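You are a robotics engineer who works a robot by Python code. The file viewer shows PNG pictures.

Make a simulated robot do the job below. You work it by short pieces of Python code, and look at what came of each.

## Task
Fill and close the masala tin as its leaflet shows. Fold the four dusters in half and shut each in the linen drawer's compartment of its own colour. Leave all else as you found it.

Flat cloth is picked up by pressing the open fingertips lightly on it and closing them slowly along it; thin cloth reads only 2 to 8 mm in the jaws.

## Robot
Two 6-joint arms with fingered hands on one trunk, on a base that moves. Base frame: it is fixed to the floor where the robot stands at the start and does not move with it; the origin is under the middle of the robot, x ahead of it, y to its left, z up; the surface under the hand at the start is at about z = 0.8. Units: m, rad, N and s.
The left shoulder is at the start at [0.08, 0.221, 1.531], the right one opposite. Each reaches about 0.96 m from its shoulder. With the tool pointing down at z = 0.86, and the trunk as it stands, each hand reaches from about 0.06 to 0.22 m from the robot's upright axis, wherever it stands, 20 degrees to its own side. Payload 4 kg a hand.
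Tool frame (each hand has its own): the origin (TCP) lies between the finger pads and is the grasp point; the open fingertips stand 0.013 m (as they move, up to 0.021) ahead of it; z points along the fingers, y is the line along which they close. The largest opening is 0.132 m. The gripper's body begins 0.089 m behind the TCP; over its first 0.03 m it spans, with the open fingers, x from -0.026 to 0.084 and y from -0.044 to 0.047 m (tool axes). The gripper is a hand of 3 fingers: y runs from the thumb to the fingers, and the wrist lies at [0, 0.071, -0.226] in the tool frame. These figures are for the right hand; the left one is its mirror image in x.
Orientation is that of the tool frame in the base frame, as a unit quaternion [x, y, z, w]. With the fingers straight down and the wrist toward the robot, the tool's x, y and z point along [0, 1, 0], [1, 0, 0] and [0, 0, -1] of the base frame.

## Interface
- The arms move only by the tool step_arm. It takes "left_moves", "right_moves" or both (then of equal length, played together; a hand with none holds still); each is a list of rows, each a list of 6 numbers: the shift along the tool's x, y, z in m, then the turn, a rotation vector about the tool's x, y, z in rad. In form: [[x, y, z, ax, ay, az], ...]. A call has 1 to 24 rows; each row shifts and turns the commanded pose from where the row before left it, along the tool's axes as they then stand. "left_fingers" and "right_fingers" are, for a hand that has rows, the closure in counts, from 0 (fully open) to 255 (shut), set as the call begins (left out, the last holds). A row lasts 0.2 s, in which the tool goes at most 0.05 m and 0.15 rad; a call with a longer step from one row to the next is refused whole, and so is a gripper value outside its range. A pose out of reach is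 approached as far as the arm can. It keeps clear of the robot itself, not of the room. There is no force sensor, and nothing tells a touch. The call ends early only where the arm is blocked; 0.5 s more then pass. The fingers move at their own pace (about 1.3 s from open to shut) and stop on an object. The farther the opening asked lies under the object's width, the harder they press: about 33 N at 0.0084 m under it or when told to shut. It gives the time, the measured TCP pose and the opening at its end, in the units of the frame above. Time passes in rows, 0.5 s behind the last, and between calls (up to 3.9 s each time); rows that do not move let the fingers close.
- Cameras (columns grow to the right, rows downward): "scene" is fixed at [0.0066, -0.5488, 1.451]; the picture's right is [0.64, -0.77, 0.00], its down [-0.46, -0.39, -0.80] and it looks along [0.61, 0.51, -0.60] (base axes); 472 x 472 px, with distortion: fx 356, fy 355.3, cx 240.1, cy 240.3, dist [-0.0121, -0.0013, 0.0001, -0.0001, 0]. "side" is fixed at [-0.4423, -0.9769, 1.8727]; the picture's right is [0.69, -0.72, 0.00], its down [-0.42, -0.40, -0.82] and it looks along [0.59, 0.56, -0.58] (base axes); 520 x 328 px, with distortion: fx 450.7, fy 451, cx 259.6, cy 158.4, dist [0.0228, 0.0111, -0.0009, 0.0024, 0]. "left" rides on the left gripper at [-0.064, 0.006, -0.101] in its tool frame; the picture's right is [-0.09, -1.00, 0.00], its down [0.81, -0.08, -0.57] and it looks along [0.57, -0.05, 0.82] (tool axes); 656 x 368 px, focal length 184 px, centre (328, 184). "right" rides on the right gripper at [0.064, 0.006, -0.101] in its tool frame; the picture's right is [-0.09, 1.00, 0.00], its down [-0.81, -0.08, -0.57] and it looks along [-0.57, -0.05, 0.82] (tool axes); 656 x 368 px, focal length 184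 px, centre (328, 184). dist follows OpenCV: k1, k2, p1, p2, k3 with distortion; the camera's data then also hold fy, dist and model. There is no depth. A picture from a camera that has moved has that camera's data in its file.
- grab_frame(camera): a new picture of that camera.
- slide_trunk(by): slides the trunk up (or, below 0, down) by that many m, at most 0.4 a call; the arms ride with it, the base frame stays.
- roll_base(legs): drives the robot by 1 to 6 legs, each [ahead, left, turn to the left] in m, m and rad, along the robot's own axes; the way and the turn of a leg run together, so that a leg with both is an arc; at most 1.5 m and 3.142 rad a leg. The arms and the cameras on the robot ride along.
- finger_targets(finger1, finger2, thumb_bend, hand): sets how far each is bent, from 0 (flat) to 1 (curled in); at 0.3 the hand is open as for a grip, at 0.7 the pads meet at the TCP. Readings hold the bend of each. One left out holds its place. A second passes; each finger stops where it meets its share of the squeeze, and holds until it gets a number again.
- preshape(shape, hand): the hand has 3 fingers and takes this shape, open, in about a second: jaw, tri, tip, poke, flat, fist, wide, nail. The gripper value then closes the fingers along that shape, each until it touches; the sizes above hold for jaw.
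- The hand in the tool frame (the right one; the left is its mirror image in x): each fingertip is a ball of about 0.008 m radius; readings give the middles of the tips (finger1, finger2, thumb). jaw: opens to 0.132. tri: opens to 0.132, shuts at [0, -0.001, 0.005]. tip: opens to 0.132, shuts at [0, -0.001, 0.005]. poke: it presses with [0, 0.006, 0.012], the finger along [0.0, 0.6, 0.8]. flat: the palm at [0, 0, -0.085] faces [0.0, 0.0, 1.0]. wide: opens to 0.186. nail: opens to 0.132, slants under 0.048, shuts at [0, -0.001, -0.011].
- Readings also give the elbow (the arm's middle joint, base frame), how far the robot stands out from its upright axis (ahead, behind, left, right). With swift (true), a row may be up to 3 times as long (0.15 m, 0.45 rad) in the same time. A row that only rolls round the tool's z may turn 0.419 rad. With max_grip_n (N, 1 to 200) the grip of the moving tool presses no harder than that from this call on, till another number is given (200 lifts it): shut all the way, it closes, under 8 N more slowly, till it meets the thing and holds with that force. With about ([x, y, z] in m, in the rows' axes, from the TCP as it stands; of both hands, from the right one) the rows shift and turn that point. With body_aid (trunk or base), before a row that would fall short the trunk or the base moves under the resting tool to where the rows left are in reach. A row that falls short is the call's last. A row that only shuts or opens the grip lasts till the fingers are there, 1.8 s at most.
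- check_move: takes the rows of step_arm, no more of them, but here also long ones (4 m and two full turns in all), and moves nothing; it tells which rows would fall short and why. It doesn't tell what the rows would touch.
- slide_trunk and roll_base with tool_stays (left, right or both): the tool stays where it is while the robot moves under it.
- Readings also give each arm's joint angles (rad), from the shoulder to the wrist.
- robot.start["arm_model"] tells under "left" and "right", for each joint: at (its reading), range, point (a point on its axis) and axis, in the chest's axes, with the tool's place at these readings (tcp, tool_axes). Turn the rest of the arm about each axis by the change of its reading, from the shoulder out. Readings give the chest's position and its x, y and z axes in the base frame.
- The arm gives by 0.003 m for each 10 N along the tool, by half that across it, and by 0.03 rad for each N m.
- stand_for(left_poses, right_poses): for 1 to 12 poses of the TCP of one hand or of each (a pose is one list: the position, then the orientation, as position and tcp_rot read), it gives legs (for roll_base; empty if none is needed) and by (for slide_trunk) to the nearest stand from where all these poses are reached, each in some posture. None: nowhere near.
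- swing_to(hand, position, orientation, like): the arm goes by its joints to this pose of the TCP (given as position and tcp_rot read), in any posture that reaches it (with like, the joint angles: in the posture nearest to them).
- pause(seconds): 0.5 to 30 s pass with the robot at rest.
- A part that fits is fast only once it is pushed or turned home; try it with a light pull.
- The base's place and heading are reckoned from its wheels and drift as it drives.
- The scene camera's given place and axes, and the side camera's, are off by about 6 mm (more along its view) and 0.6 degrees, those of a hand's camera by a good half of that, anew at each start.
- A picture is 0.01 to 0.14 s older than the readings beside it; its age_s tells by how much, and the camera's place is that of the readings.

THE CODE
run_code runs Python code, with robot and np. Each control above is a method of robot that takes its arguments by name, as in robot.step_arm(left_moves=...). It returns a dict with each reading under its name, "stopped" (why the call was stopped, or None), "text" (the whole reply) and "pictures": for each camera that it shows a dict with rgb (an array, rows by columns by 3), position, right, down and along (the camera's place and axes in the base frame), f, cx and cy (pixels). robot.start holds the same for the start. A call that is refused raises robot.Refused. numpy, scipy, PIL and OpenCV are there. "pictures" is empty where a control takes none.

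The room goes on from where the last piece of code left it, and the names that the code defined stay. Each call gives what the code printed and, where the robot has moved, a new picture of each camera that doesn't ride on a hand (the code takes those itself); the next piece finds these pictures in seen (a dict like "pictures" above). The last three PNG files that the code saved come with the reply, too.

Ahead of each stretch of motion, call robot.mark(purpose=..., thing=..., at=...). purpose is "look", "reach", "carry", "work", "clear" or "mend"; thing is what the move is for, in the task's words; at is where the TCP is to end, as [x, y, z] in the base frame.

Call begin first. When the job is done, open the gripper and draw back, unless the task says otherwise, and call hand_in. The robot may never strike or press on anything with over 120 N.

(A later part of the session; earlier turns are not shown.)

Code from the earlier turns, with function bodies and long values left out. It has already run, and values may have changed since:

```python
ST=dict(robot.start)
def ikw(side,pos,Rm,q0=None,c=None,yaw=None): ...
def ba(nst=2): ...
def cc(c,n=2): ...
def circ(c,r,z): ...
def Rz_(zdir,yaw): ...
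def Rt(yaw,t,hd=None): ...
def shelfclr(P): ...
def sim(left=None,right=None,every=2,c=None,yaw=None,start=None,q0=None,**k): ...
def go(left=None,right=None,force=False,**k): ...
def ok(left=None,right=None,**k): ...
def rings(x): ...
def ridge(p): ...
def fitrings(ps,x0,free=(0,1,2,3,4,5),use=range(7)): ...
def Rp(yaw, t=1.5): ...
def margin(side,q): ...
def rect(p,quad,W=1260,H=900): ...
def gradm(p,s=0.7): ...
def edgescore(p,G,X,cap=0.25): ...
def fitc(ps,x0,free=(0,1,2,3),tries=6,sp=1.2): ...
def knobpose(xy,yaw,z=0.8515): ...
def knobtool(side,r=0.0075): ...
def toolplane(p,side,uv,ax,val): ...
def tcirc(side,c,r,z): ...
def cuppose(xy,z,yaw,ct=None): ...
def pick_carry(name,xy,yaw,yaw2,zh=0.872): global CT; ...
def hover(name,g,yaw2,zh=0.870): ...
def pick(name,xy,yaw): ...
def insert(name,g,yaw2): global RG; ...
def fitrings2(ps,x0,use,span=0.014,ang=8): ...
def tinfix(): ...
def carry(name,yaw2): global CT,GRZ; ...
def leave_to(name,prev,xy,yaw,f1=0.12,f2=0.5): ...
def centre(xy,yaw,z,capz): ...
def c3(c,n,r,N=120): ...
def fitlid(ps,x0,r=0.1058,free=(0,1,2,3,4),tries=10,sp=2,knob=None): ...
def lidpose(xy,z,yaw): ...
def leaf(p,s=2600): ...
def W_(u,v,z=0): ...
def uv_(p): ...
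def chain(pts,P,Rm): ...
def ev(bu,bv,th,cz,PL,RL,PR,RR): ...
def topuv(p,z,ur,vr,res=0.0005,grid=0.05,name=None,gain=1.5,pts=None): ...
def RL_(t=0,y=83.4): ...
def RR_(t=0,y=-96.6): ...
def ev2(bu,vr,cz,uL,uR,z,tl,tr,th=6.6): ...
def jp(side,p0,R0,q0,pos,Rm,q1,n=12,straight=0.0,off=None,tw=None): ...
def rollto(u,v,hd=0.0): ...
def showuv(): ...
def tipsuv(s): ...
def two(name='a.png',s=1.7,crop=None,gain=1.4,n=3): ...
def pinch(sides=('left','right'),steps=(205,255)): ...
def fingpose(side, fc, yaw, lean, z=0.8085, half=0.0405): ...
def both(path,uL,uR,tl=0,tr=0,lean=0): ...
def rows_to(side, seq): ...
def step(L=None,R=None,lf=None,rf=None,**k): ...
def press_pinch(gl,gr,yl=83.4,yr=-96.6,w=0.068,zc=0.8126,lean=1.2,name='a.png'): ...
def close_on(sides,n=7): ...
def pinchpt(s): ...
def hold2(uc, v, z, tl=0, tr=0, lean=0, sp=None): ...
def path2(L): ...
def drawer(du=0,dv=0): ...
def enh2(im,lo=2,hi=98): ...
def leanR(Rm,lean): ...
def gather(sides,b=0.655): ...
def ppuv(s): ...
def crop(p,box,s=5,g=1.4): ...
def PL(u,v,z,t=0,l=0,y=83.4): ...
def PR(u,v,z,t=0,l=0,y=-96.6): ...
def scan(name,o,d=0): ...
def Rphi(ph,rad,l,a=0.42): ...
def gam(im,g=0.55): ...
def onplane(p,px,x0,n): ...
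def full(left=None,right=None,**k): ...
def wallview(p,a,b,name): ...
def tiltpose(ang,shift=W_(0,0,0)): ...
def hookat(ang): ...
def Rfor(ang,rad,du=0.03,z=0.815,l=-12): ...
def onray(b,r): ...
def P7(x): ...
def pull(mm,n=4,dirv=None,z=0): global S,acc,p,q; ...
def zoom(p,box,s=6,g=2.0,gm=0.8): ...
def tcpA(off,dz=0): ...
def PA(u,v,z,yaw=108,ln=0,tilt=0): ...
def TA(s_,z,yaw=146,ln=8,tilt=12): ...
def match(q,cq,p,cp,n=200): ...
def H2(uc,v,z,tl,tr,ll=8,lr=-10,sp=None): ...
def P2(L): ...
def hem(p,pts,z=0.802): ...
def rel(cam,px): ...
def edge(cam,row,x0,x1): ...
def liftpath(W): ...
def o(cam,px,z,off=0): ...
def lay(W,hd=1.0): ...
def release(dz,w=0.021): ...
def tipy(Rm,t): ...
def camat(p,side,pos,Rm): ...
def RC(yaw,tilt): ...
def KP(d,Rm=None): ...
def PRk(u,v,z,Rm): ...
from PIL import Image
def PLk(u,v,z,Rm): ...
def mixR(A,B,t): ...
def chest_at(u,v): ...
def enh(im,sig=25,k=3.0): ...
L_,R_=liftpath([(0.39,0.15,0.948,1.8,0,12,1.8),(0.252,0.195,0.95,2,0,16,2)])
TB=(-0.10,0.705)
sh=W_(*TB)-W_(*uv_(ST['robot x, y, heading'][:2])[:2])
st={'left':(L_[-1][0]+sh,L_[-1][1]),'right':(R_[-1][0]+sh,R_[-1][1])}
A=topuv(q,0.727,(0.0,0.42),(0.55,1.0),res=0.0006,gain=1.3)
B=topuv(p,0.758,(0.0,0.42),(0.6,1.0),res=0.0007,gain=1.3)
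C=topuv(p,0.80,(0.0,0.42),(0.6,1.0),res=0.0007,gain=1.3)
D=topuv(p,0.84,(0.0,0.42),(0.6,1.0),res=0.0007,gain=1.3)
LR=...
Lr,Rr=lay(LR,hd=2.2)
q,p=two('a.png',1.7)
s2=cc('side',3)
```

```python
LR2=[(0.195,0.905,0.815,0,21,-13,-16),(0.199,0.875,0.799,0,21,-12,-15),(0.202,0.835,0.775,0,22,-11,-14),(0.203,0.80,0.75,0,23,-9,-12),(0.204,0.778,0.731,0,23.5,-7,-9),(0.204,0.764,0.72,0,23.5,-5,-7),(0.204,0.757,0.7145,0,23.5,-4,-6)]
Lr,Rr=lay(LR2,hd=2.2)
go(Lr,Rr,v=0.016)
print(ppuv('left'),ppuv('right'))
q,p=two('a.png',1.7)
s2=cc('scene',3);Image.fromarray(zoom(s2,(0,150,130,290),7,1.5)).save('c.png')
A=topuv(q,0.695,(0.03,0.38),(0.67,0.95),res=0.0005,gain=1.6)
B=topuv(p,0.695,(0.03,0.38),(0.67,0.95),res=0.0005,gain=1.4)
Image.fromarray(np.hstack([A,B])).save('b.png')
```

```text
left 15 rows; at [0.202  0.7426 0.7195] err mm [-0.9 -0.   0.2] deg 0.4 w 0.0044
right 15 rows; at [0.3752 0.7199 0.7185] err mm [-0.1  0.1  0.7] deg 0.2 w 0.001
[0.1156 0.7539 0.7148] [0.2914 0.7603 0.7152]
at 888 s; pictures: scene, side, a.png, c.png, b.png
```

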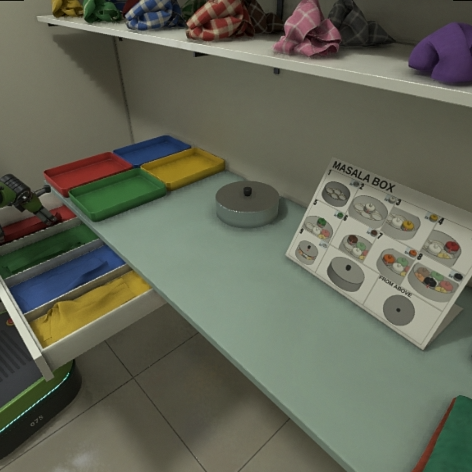

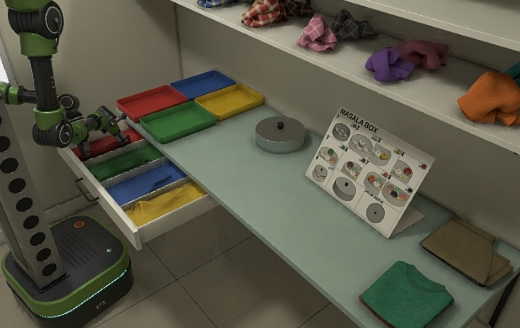

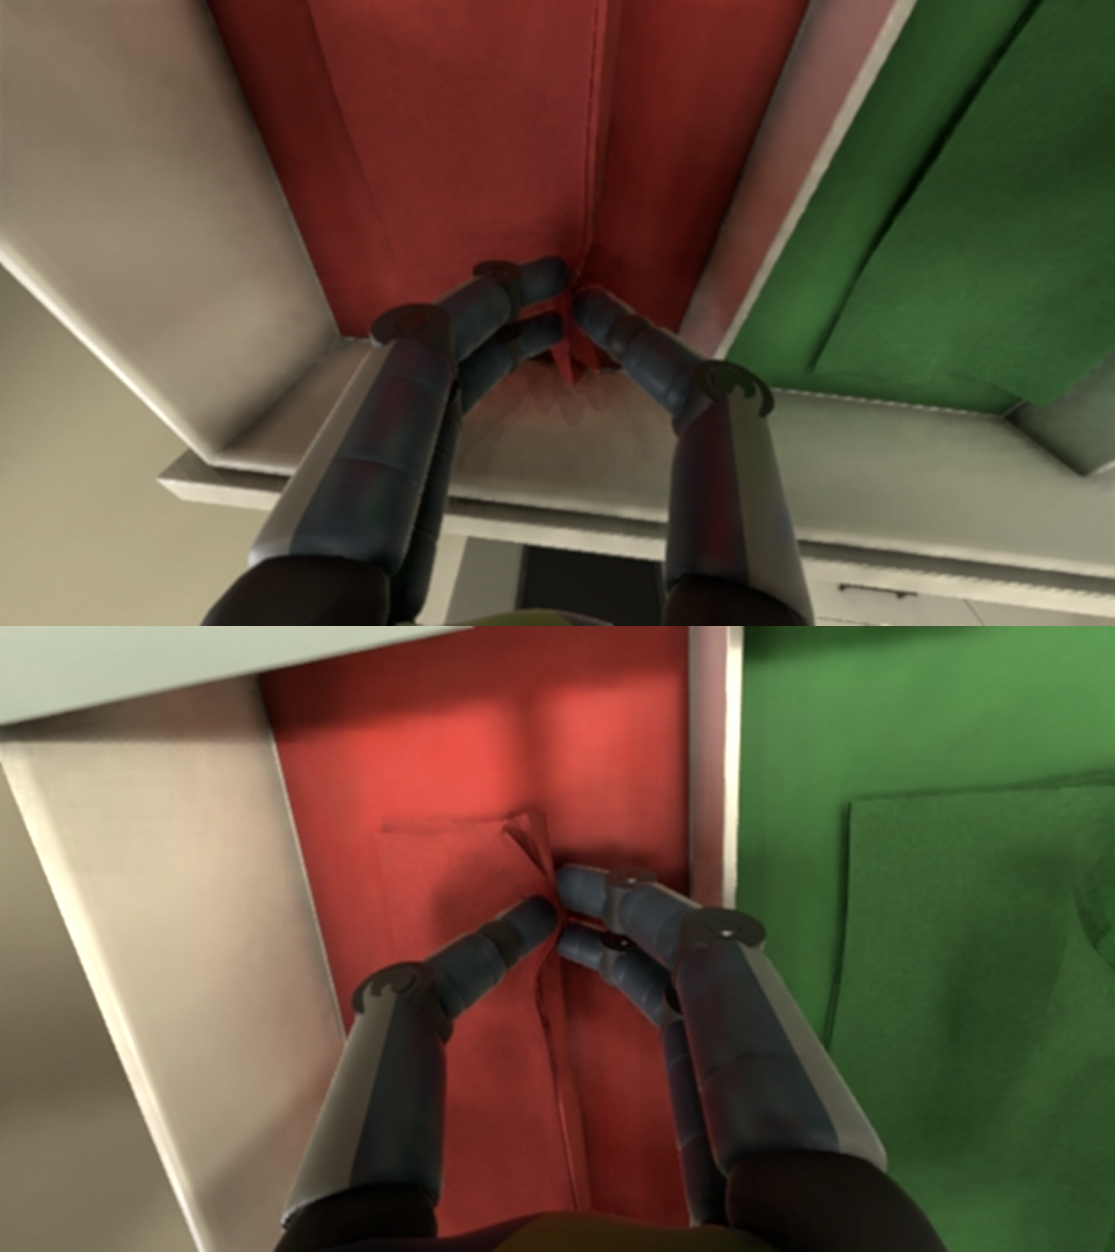

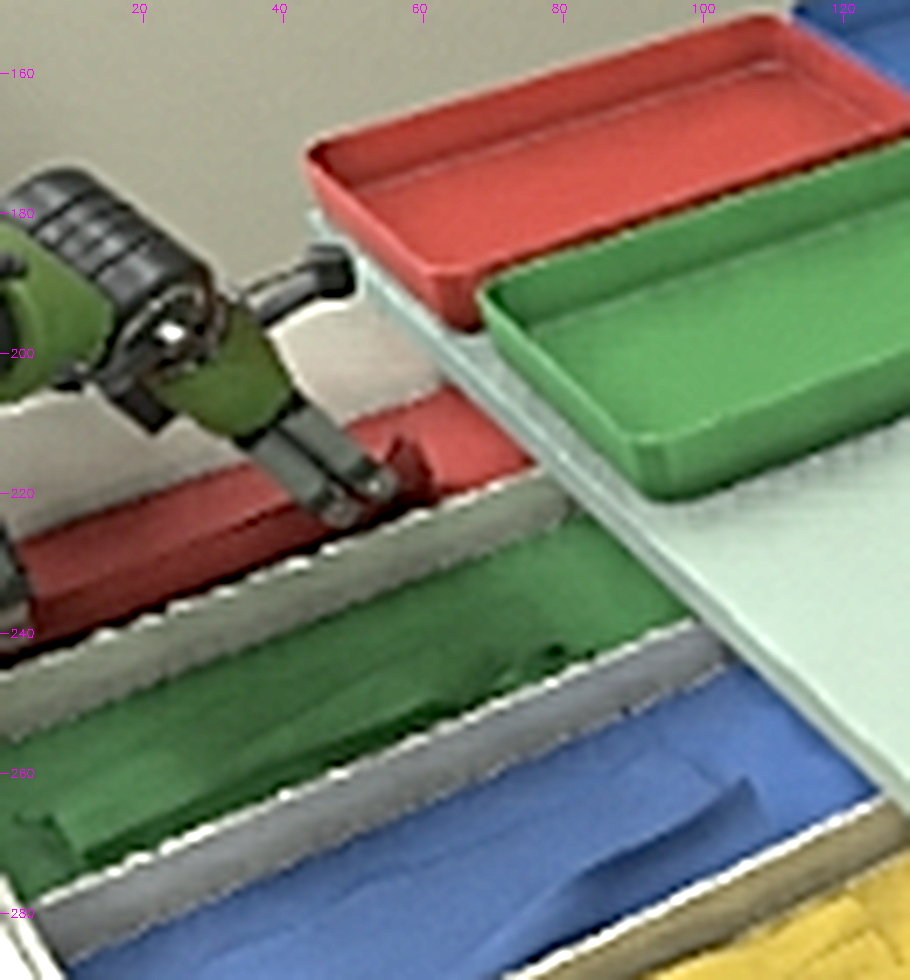

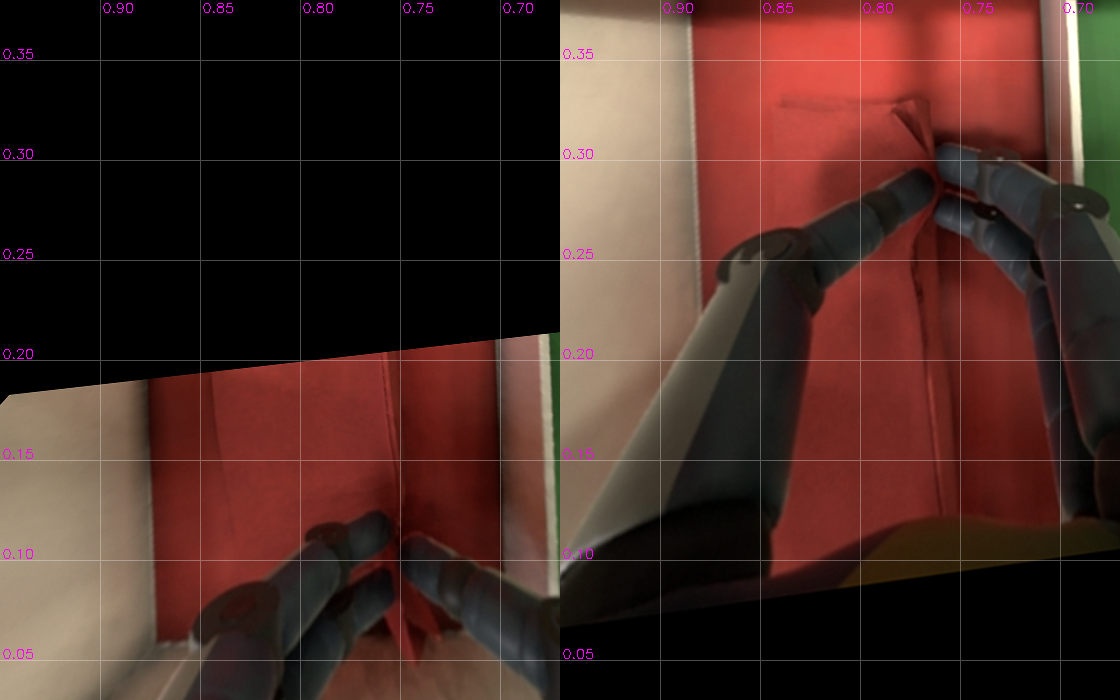

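```python
robot.mark(purpose='clear',thing='red duster',at=list(map(float,W_(0.112,0.724,0.79))))
dz2=[(0,0,0.0),(0,-0.003,0.001),(0,-0.009,0.006),(0,-0.015,0.013),(0,-0.022,0.023),(0,-0.027,0.037),(-0.002,-0.03,0.056),(-0.004,-0.03,0.075)]
release(dz2,w=0.02)
print(ppuv('left'),ppuv('right'),ST['left_width'],ST['right_width'])
q=cc('left',8);p=cc('right',8)
two('a.png',1.7)
s2=cc('scene',6);Image.fromarray(zoom(s2,(0,180,160,350),6,1.5)).save('c.png')
A=topuv(q,0.697,(0.03,0.38),(0.50,0.92),res=0.0005,gain=1.6)
B=topuv(p,0.697,(0.03,0.38),(0.50,0.92),res=0.0005,gain=1.4)
Image.fromarray(np.hstack([A,B])).save('b.png')
```

```text
[0.109  0.7309 0.7898] [0.2871 0.7283 0.7879] 0.0208 0.0216
at 891 s; pictures: scene, side, a.png, c.png, b.png
```

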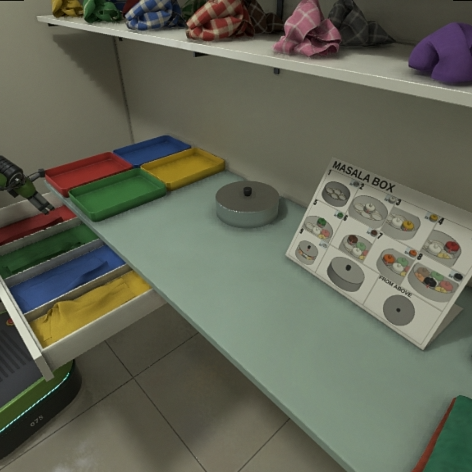

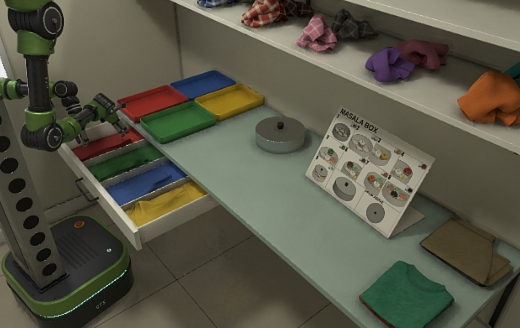

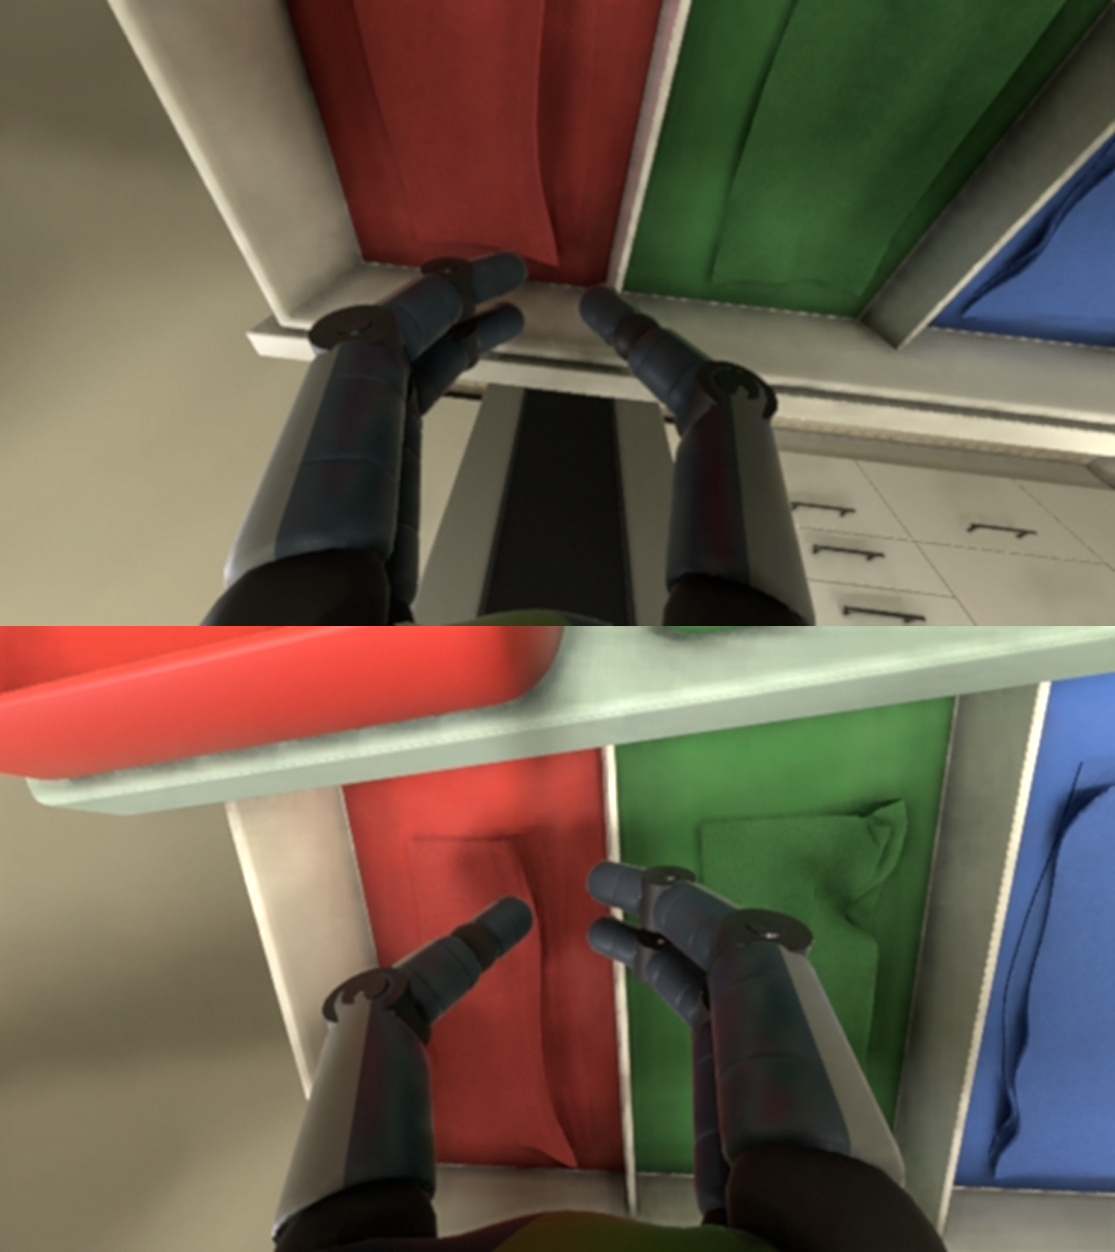

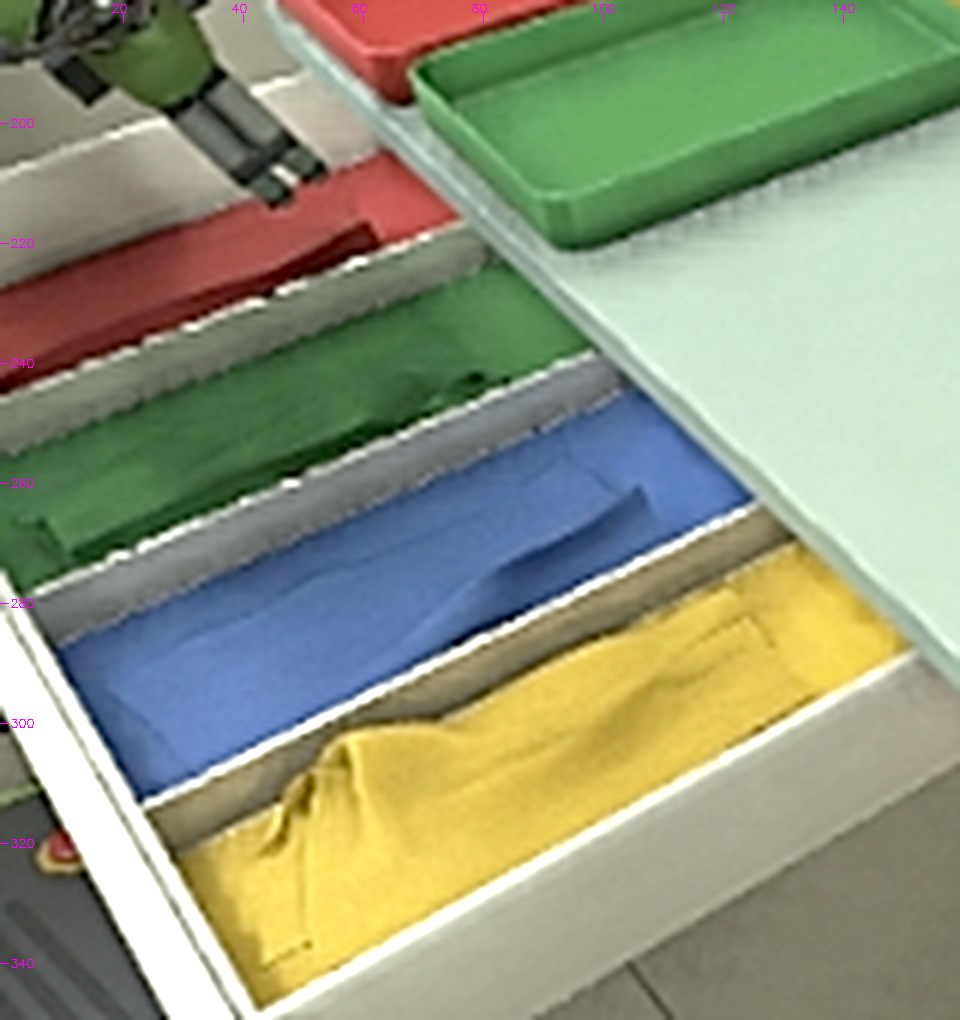

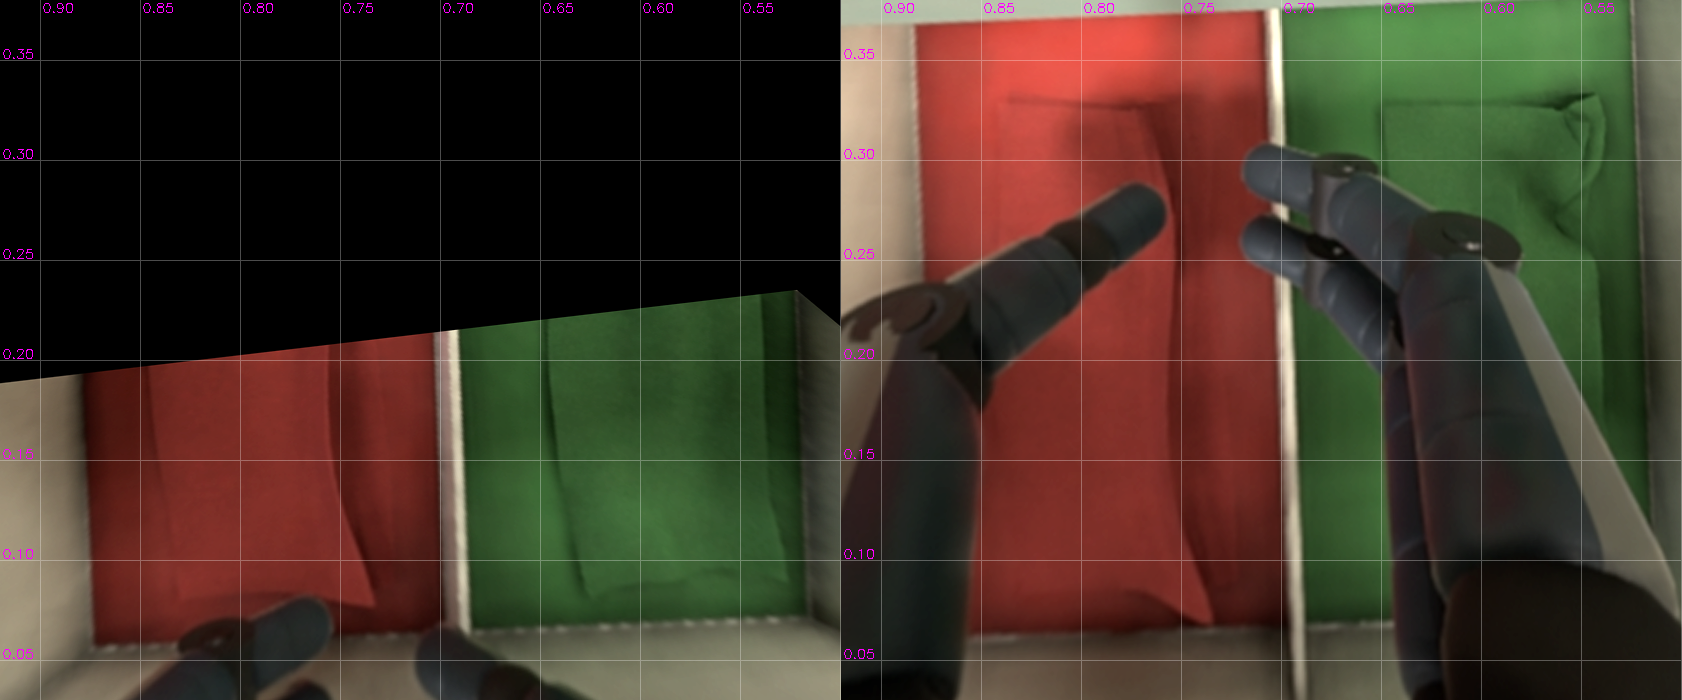

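```python
A=topuv(q,0.697,(0.03,0.38),(0.68,0.90),res=0.0004,gain=2.0,grid=0)
B=topuv(p,0.697,(0.03,0.38),(0.68,0.90),res=0.0004,gain=1.2,grid=0)
A[:int((0.38-0.185)/0.0004)]=A[int((0.38-0.18)/0.0004)]
Image.fromarray(np.hstack([enh(A),enh(B)])).save('a.png')
Image.fromarray(np.hstack([zoom(q,(220,0,390,190),5,2.2,0.8),zoom(p,(280,140,390,330),5,1.6,0.8)])).save('b.png')
Image.fromarray(zoom(p,(230,100,380,200),7,1.3,0.9)).save('c.png')
print(uv_(q['position']),uv_(p['position']))
```

```text
[0.1758 0.73   0.8933] [0.3015 0.7124 0.9063]
at 891 s; pictures: a.png, b.png, c.png
```

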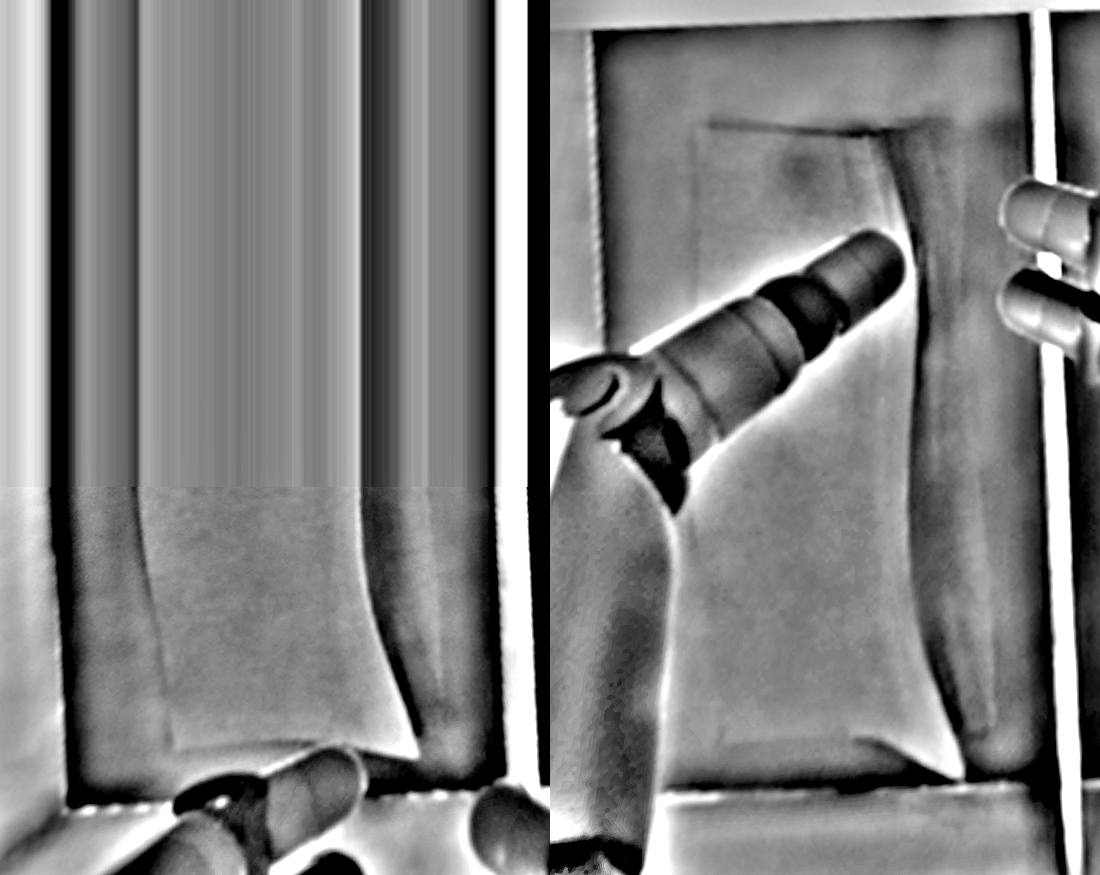

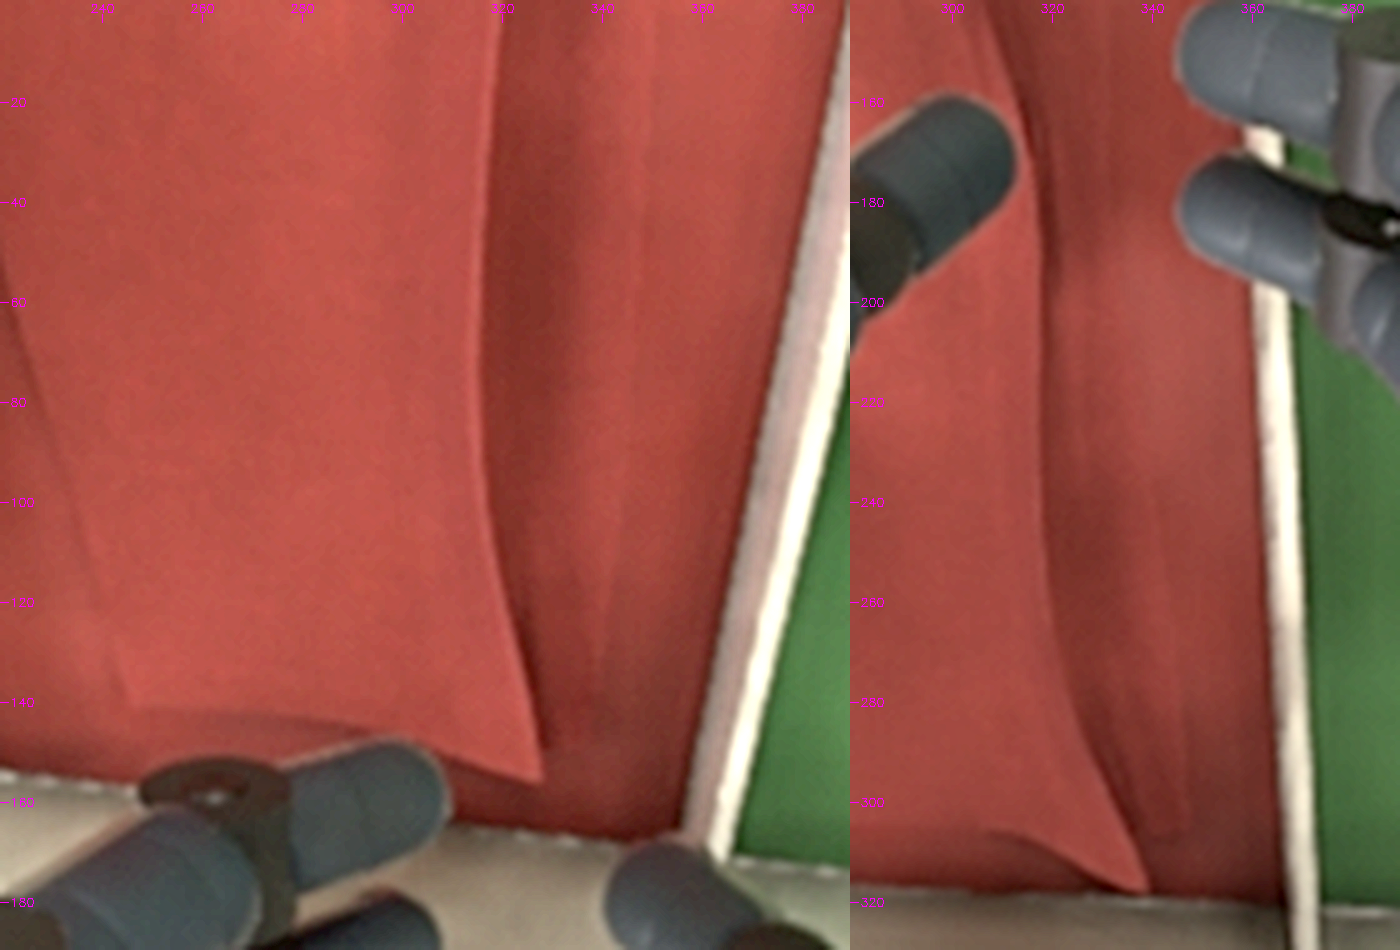

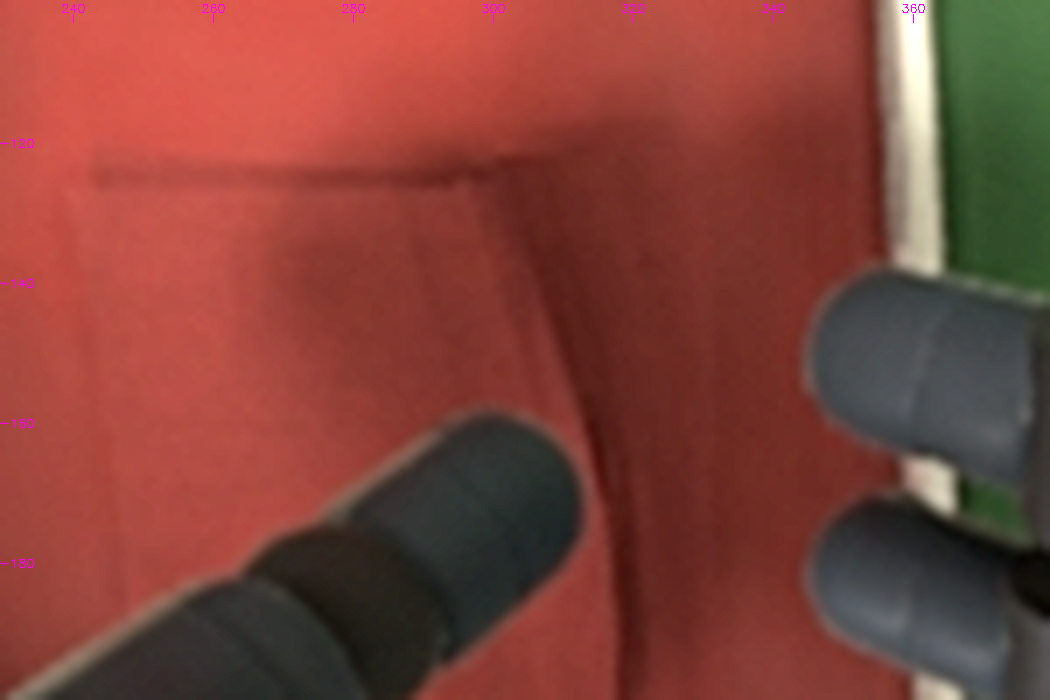

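```python
s2=cc('scene',16);sd_=cc('side',16)
Image.fromarray(zoom(s2,(25,262,160,355),10,1.0,1.0)).save('a.png')
A=topuv(s2,0.695,(0.05,0.40),(0.12,0.38),res=0.0004,gain=1.0,grid=0)
B=topuv(sd_,0.695,(0.05,0.40),(0.12,0.38),res=0.0004,gain=1.0,grid=0)
Image.fromarray(np.hstack([enh(A,20,5),enh(B,20,5)])).save('b.png')
Image.fromarray(enh(zoom(s2,(25,262,160,355),10,1.0,1.0),30,5)).save('c.png')
```

```text
at 891 s; pictures: a.png, b.png, c.png
```

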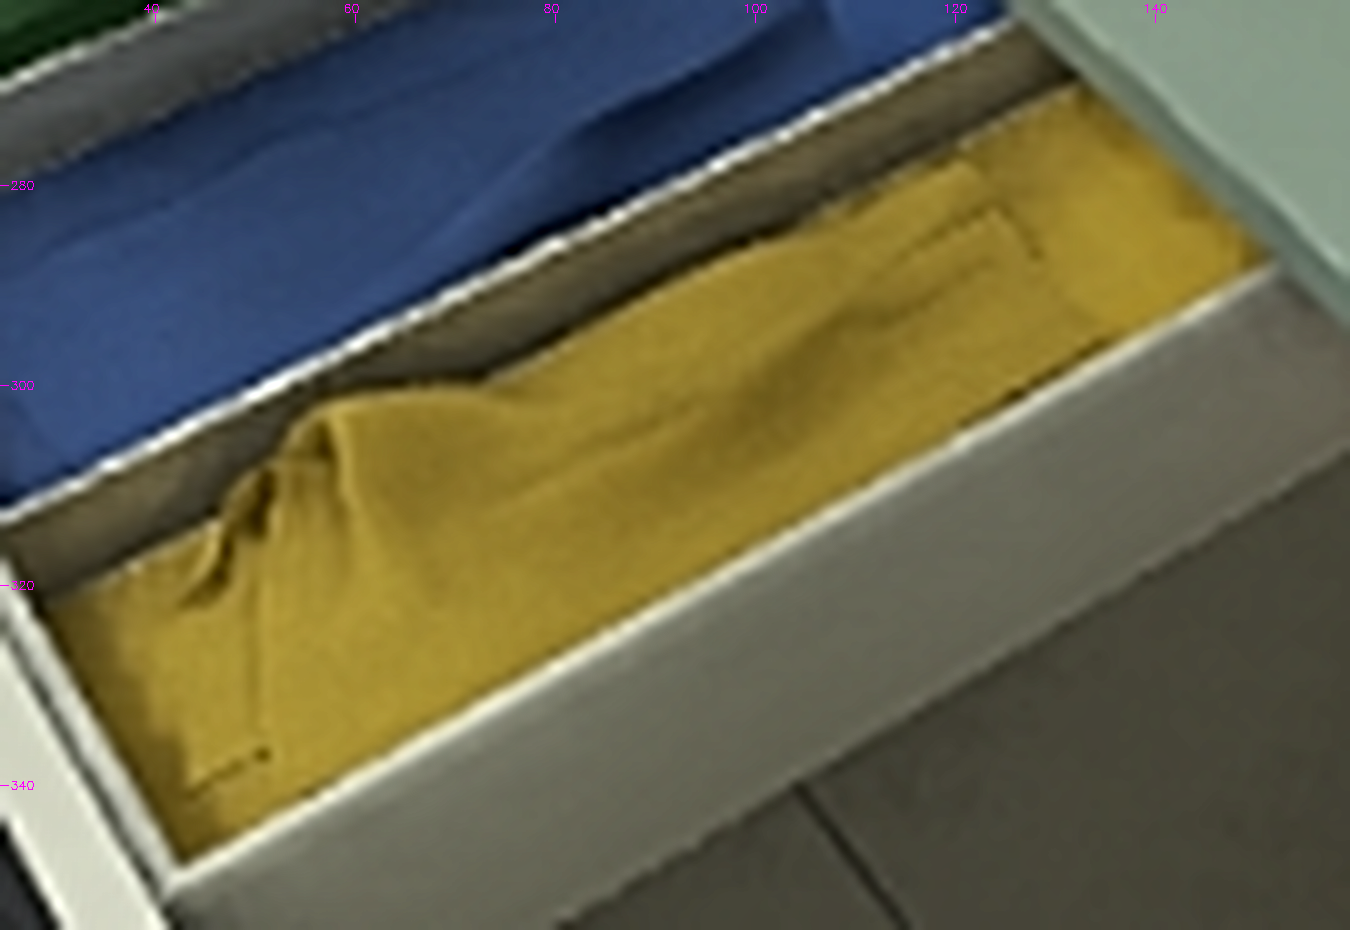

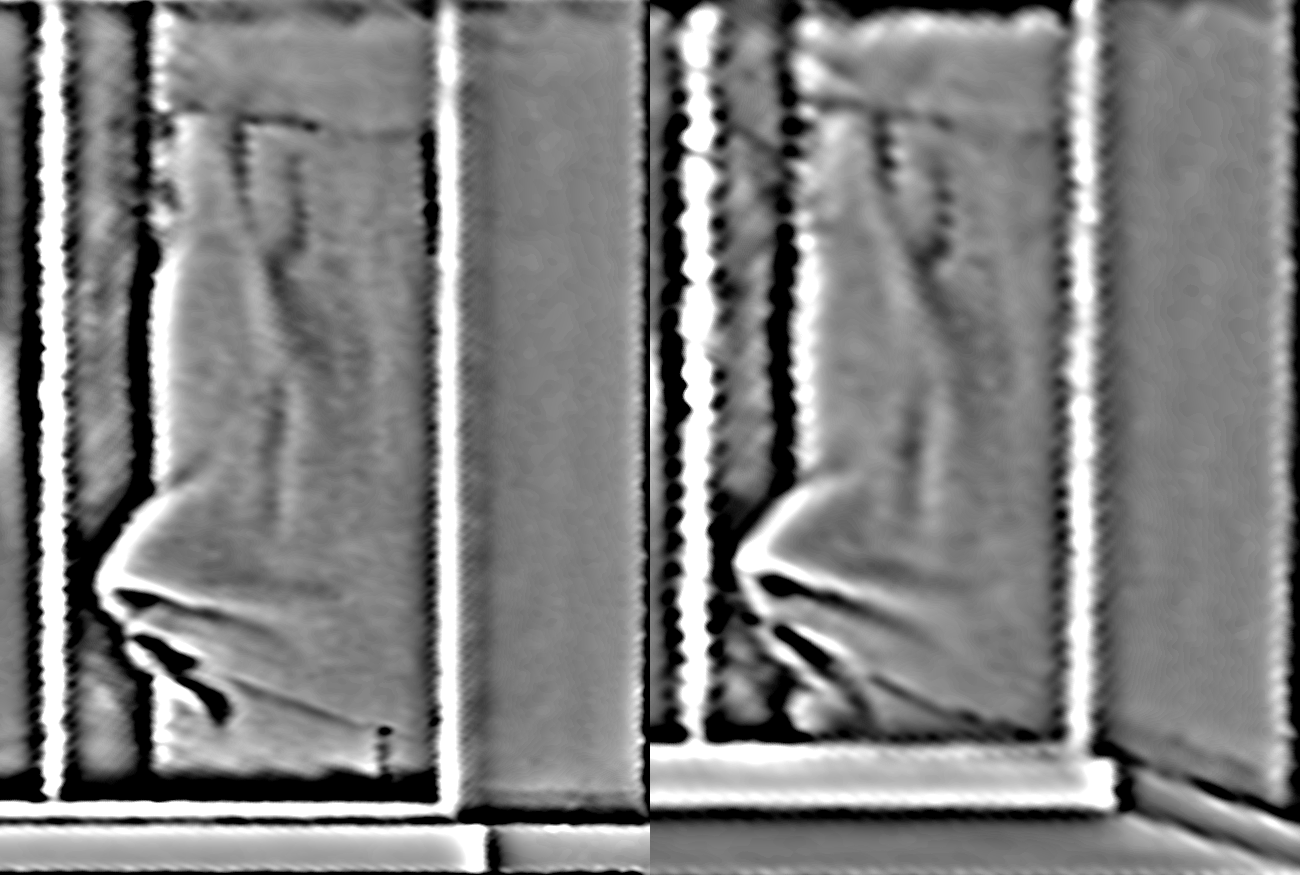

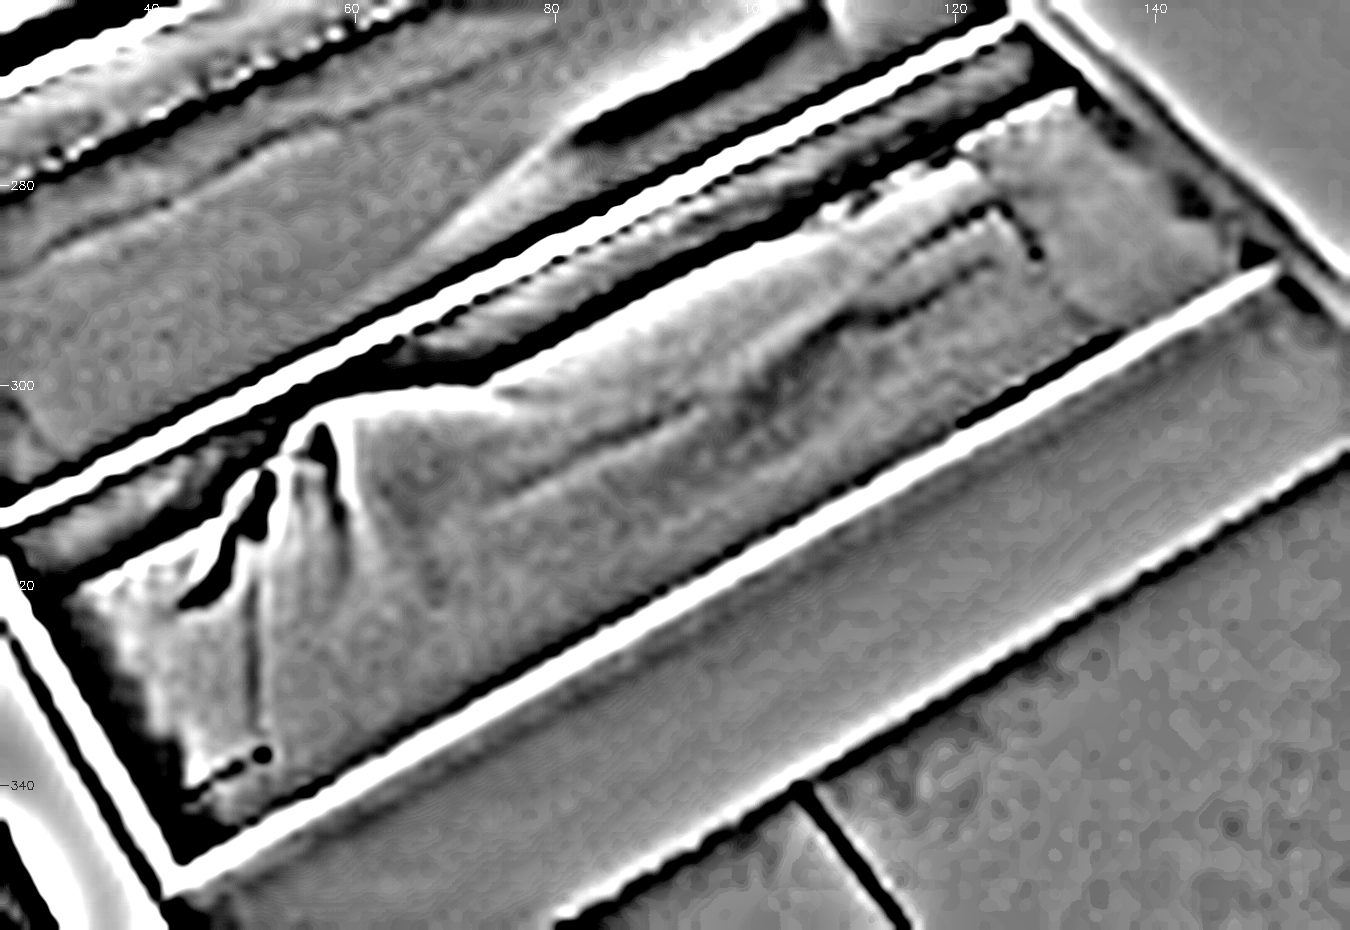

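```python
print(ST['chest position'],ST['trunk travel left (down, up)'],uv_(ST['robot x, y, heading'][:2]),ST['right_joint angles'])
am=robot.start['arm_model']['right']
try:
    for j in am['joints']: print(j.get('range'))
except Exception as e: print(am)
hdg=-6.6+2.2
def scan(yaw,v,pts,dzc=0,hd=hdg,side='right'):
    c=np.array(ST['chest position'],float);c[2]+=dzc;q=None
    for u,z,t in pts:
        Rm=Rt(yaw,t,hd);q,e,P=ikw(side,W_(u,v,z),Rm,q,c)
        print('  u %.2f z %.3f t %d'%(u,z,t),np.delete(q,2).round(2),'e %.3f'%e,'wr',uv_(P[5]).round(2),'el',uv_(P[3]).round(2))
pts=[(0.0,0.83,30),(0.01,0.745,35),(0.1,0.745,45),(0.2,0.74,58),(0.3,0.735,70),(0.39,0.735,76)]
for yaw in(-96.6+2.2,hdg,hdg+180):
    for dzc in (0,-0.08):
        print('yaw',yaw,'dz',dzc);scan(yaw,0.505,pts,dzc)
```

```text
[-0.0198, 0.7122, 1.4063] [-0.659, 0.181] [-0.1003  0.7042] [-0.426, -0.424, 0.0, 1.937, 0.599, -0.817, 1.772]
{'at': [-0.35343, 0.7093, 0.0, 0.65834, 0.24941, -2.02022, 0.38572], 'range': [[-1.8675, 1.8675], [-1.15192, 2.16421], [0.0, 0.0], [0.03491, 2.56563], [-2.86234, 2.86234], [-2.00713, 2.00713], [-3.00197, 3.00197]], 'point': [[0.075, -0.2234, 0.1036], [0.0753, -0.2233, 0.0], [0.1444, -0.1978, -0.0851], [0.3323, -0.1283, -0.2589], [0.4259, -0.0938, -0.3178], [0.6397, -0.0149, -0.3639], [0.595, -0.0148, -0.4177]], 'axis': [[0.003, 0.0016, -1.0], [0.3461, -0.9382, -0.0004], [0.0, 0.0, 0.0], [0.3461, -0.9382, -0.0004], [0.9195, 0.3393, -0.1983], [0.2895, -0.926, -0.2423], [-0.639, 0.0015, -0.7692]], 'slides': [False, False, False, False, False, False, False], 'tcp': [0.5701, -0.0144, -0.5899], 'tool_axes': [[0.0, 1.0, 0.002], [1.0, 0.0, 0.0049], [0.0049, 0.002, -1.0]]}
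yaw -94.39999999999999 dz 0
  u 0.00 z 0.830 t 30 [-0.34 -1.15  2.16  0.8  -0.58  1.32] e 0.076 wr [-0.03  0.47  1.01] el [-0.26  0.33  1.22]
  u 0.01 z 0.745 t 35 [-0.3  -1.15  1.8   1.98 -0.43 -0.04] e 0.007 wr [-0.11  0.43  0.92] el [-0.27  0.35  1.22]
  u 0.10 z 0.745 t 45 [-0.58 -1.05  1.77  2.74 -0.28 -0.69] e 0.000 wr [-0.06  0.43  0.9 ] el [-0.2   0.29  1.18]
  u 0.20 z 0.740 t 58 [-1.27 -0.9   1.61 -2.04 -0.67 -1.88] e 0.000 wr [0.01 0.43 0.86] el [-0.01  0.23  1.14]
  u 0.30 z 0.735 t 70 [ 1.02 -0.48  1.37  1.35 -1.41 -0.43] e 0.000 wr [0.09 0.43 0.81] el [-0.08  0.6   1.06]
  u 0.39 z 0.735 t 76 [ 0.66 -0.28  1.16  1.65 -1.17 -0.51] e 0.000 wr [0.17 0.43 0.79] el [-0.04  0.53  1.04]
yaw -94.39999999999999 dz -0.08
  u 0.00 z 0.830 t 30 [ 1.87 -1.1   2.57  0.05 -2.01 -0.27] e 0.095 wr [0.02 0.48 1.05] el [0.05 0.82 1.12]
  u 0.01 z 0.745 t 35 [-0.31 -1.15  2.   -1.74  0.4  -2.55] e 0.072 wr [-0.07  0.46  0.88] el [-0.27  0.34  1.14]
  u 0.10 z 0.745 t 45 [-0.52 -1.15  2.02 -0.79  0.18  2.82] e 0.021 wr [-0.05  0.44  0.89] el [-0.23  0.29  1.14]
  u 0.20 z 0.740 t 58 [-1.28 -1.07  1.93  1.29  0.62  1.03] e 0.000 wr [0.01 0.43 0.86] el [-0.01  0.19  1.11]
  u 0.30 z 0.735 t 70 [ 1.02 -0.61  1.72  1.32 -1.46 -0.22] e 0.000 wr [0.09 0.43 0.81] el [-0.11  0.64  1.  ]
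  u 0.39 z 0.735 t 76 [ 0.66 -0.43  1.56  1.54 -1.17 -0.24] e 0.000 wr [0.17 0.43 0.79] el [-0.09  0.56  0.97]
yaw -4.3999999999999995 dz 0
  u 0.00 z 0.830 t 30 [ 0.21 -1.15  2.33 -0.01 -1.47 -0.04] e 0.031 wr [-0.01  0.5   1.05] el [-0.31  0.5   1.22]
  u 0.01 z 0.745 t 35 [ 0.2  -1.13  2.03 -0.01 -0.99 -0.03] e 0.000 wr [-0.06  0.5   0.97] el [-0.31  0.5   1.21]
  u 0.10 z 0.745 t 45 [ 0.13 -1.    2.   -0.01 -0.91  0.03] e 0.000 wr [-0.01  0.5   0.95] el [-0.28  0.48  1.17]
  u 0.20 z 0.740 t 58 [ 0.33 -0.82  1.87  0.07 -0.74 -0.22] e 0.000 wr [0.05 0.5  0.92] el [-0.23  0.53  1.12]
  u 0.30 z 0.735 t 70 [ 0.26 -0.62  1.68  0.09 -0.54 -0.15] e 0.000 wr [0.11 0.5  0.88] el [-0.17  0.51  1.08]
  u 0.39 z 0.735 t 76 [ 0.24 -0.42  1.51  0.09 -0.47 -0.14] e 0.000 wr [0.19 0.5  0.86] el [-0.1   0.51  1.05]
yaw -4.3999999999999995 dz -0.08
  u 0.00 z 0.830 t 30 [-1.87 -1.02  2.57  0.31 -1.49  2.04] e 0.042 wr [-0.    0.54  1.05] el [0.16 0.24 1.1 ]
  u 0.01 z 0.745 t 35 [ 0.2  -1.15  2.3  -0.   -1.35 -0.03] e 0.035 wr [-0.01  0.5   0.96] el [-0.31  0.5   1.14]
  u 0.10 z 0.745 t 45 [ 0.14 -1.13  2.27 -0.   -1.06  0.03] e 0.000 wr [-0.01  0.5   0.95] el [-0.3   0.48  1.13]
  u 0.20 z 0.740 t 58 [ 0.33 -0.94  2.15  0.06 -0.91 -0.19] e 0.000 wr [0.05 0.5  0.92] el [-0.26  0.54  1.07]
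  u 0.30 z 0.735 t 70 [ 0.25 -0.72  1.98  0.06 -0.74 -0.13] e 0.000 wr [0.11 0.5  0.88] el [-0.2   0.51  1.02]
  u 0.39 z 0.735 t 76 [ 0.23 -0.51  1.83  0.06 -0.69 -0.11] e 0.000 wr [0.19 0.5  0.86] el [-0.13  0.51  0.98]
yaw 175.6 dz 0
  u 0.00 z 0.830 t 30 [ 0.19 -1.15  1.65  0.02  0.92  3.  ] e 0.076 wr [-0.18  0.5   0.9 ] el [-0.31  0.5   1.22]
  u 0.01 z 0.745 t 35 [ 0.2  -1.13  1.64 -0.09  0.78 -3.  ] e 0.027 wr [-0.17  0.5   0.89] el [-0.31  0.5   1.21]
  u 0.10 z 0.745 t 45 [-0.01 -0.97  1.58  0.19  0.85  3.  ] e 0.020 wr [-0.1   0.48  0.86] el [-0.26  0.44  1.16]
  u 0.20 z 0.740 t 58 [-0.06 -0.72  1.35  0.23  1.09  3.  ] e 0.004 wr [-0.03  0.49  0.8 ] el [-0.19  0.45  1.1 ]
  u 0.30 z 0.735 t 70 [ 0.4  -0.42  1.03 -0.23  1.33 -3.  ] e 0.001 wr [0.06 0.49 0.75] el [-0.1   0.53  1.05]
  u 0.39 z 0.735 t 76 [ 0.35 -0.16  0.74 -0.2   1.44 -3.  ] e 0.010 wr [0.15 0.48 0.72] el [-0.    0.51  1.03]
yaw 175.6 dz -0.08
  u 0.00 z 0.830 t 30 [-1.87 -0.92  2.52 -0.7  -2.01 -1.29] e 0.123 wr [-0.01  0.56  1.04] el [0.15 0.26 1.07]
  u 0.01 z 0.745 t 35 [ 0.18 -1.15  1.64  0.02  0.97  3.  ] e 0.061 wr [-0.18  0.5   0.82] el [-0.31  0.49  1.14]
  u 0.10 z 0.745 t 45 [ 0.01 -1.15  1.89  0.19  0.73  3.  ] e 0.016 wr [-0.1   0.48  0.86] el [-0.3   0.44  1.14]
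  u 0.20 z 0.740 t 58 [ 0.01 -0.9   1.71  0.19  0.91  3.  ] e 0.002 wr [-0.03  0.49  0.8 ] el [-0.25  0.45  1.06]
  u 0.30 z 0.735 t 70 [ 0.35 -0.62  1.47 -0.2   1.08 -2.98] e 0.000 wr [0.06 0.5  0.75] el [-0.17  0.53  1.  ]
  u 0.39 z 0.735 t 76 [ 0.3  -0.39  1.28 -0.16  1.14 -3.  ] e 0.005 wr [0.15 0.49 0.72] el [-0.09  0.51  0.96]
at 891 s; pictures: none, as the robot has not moved
```

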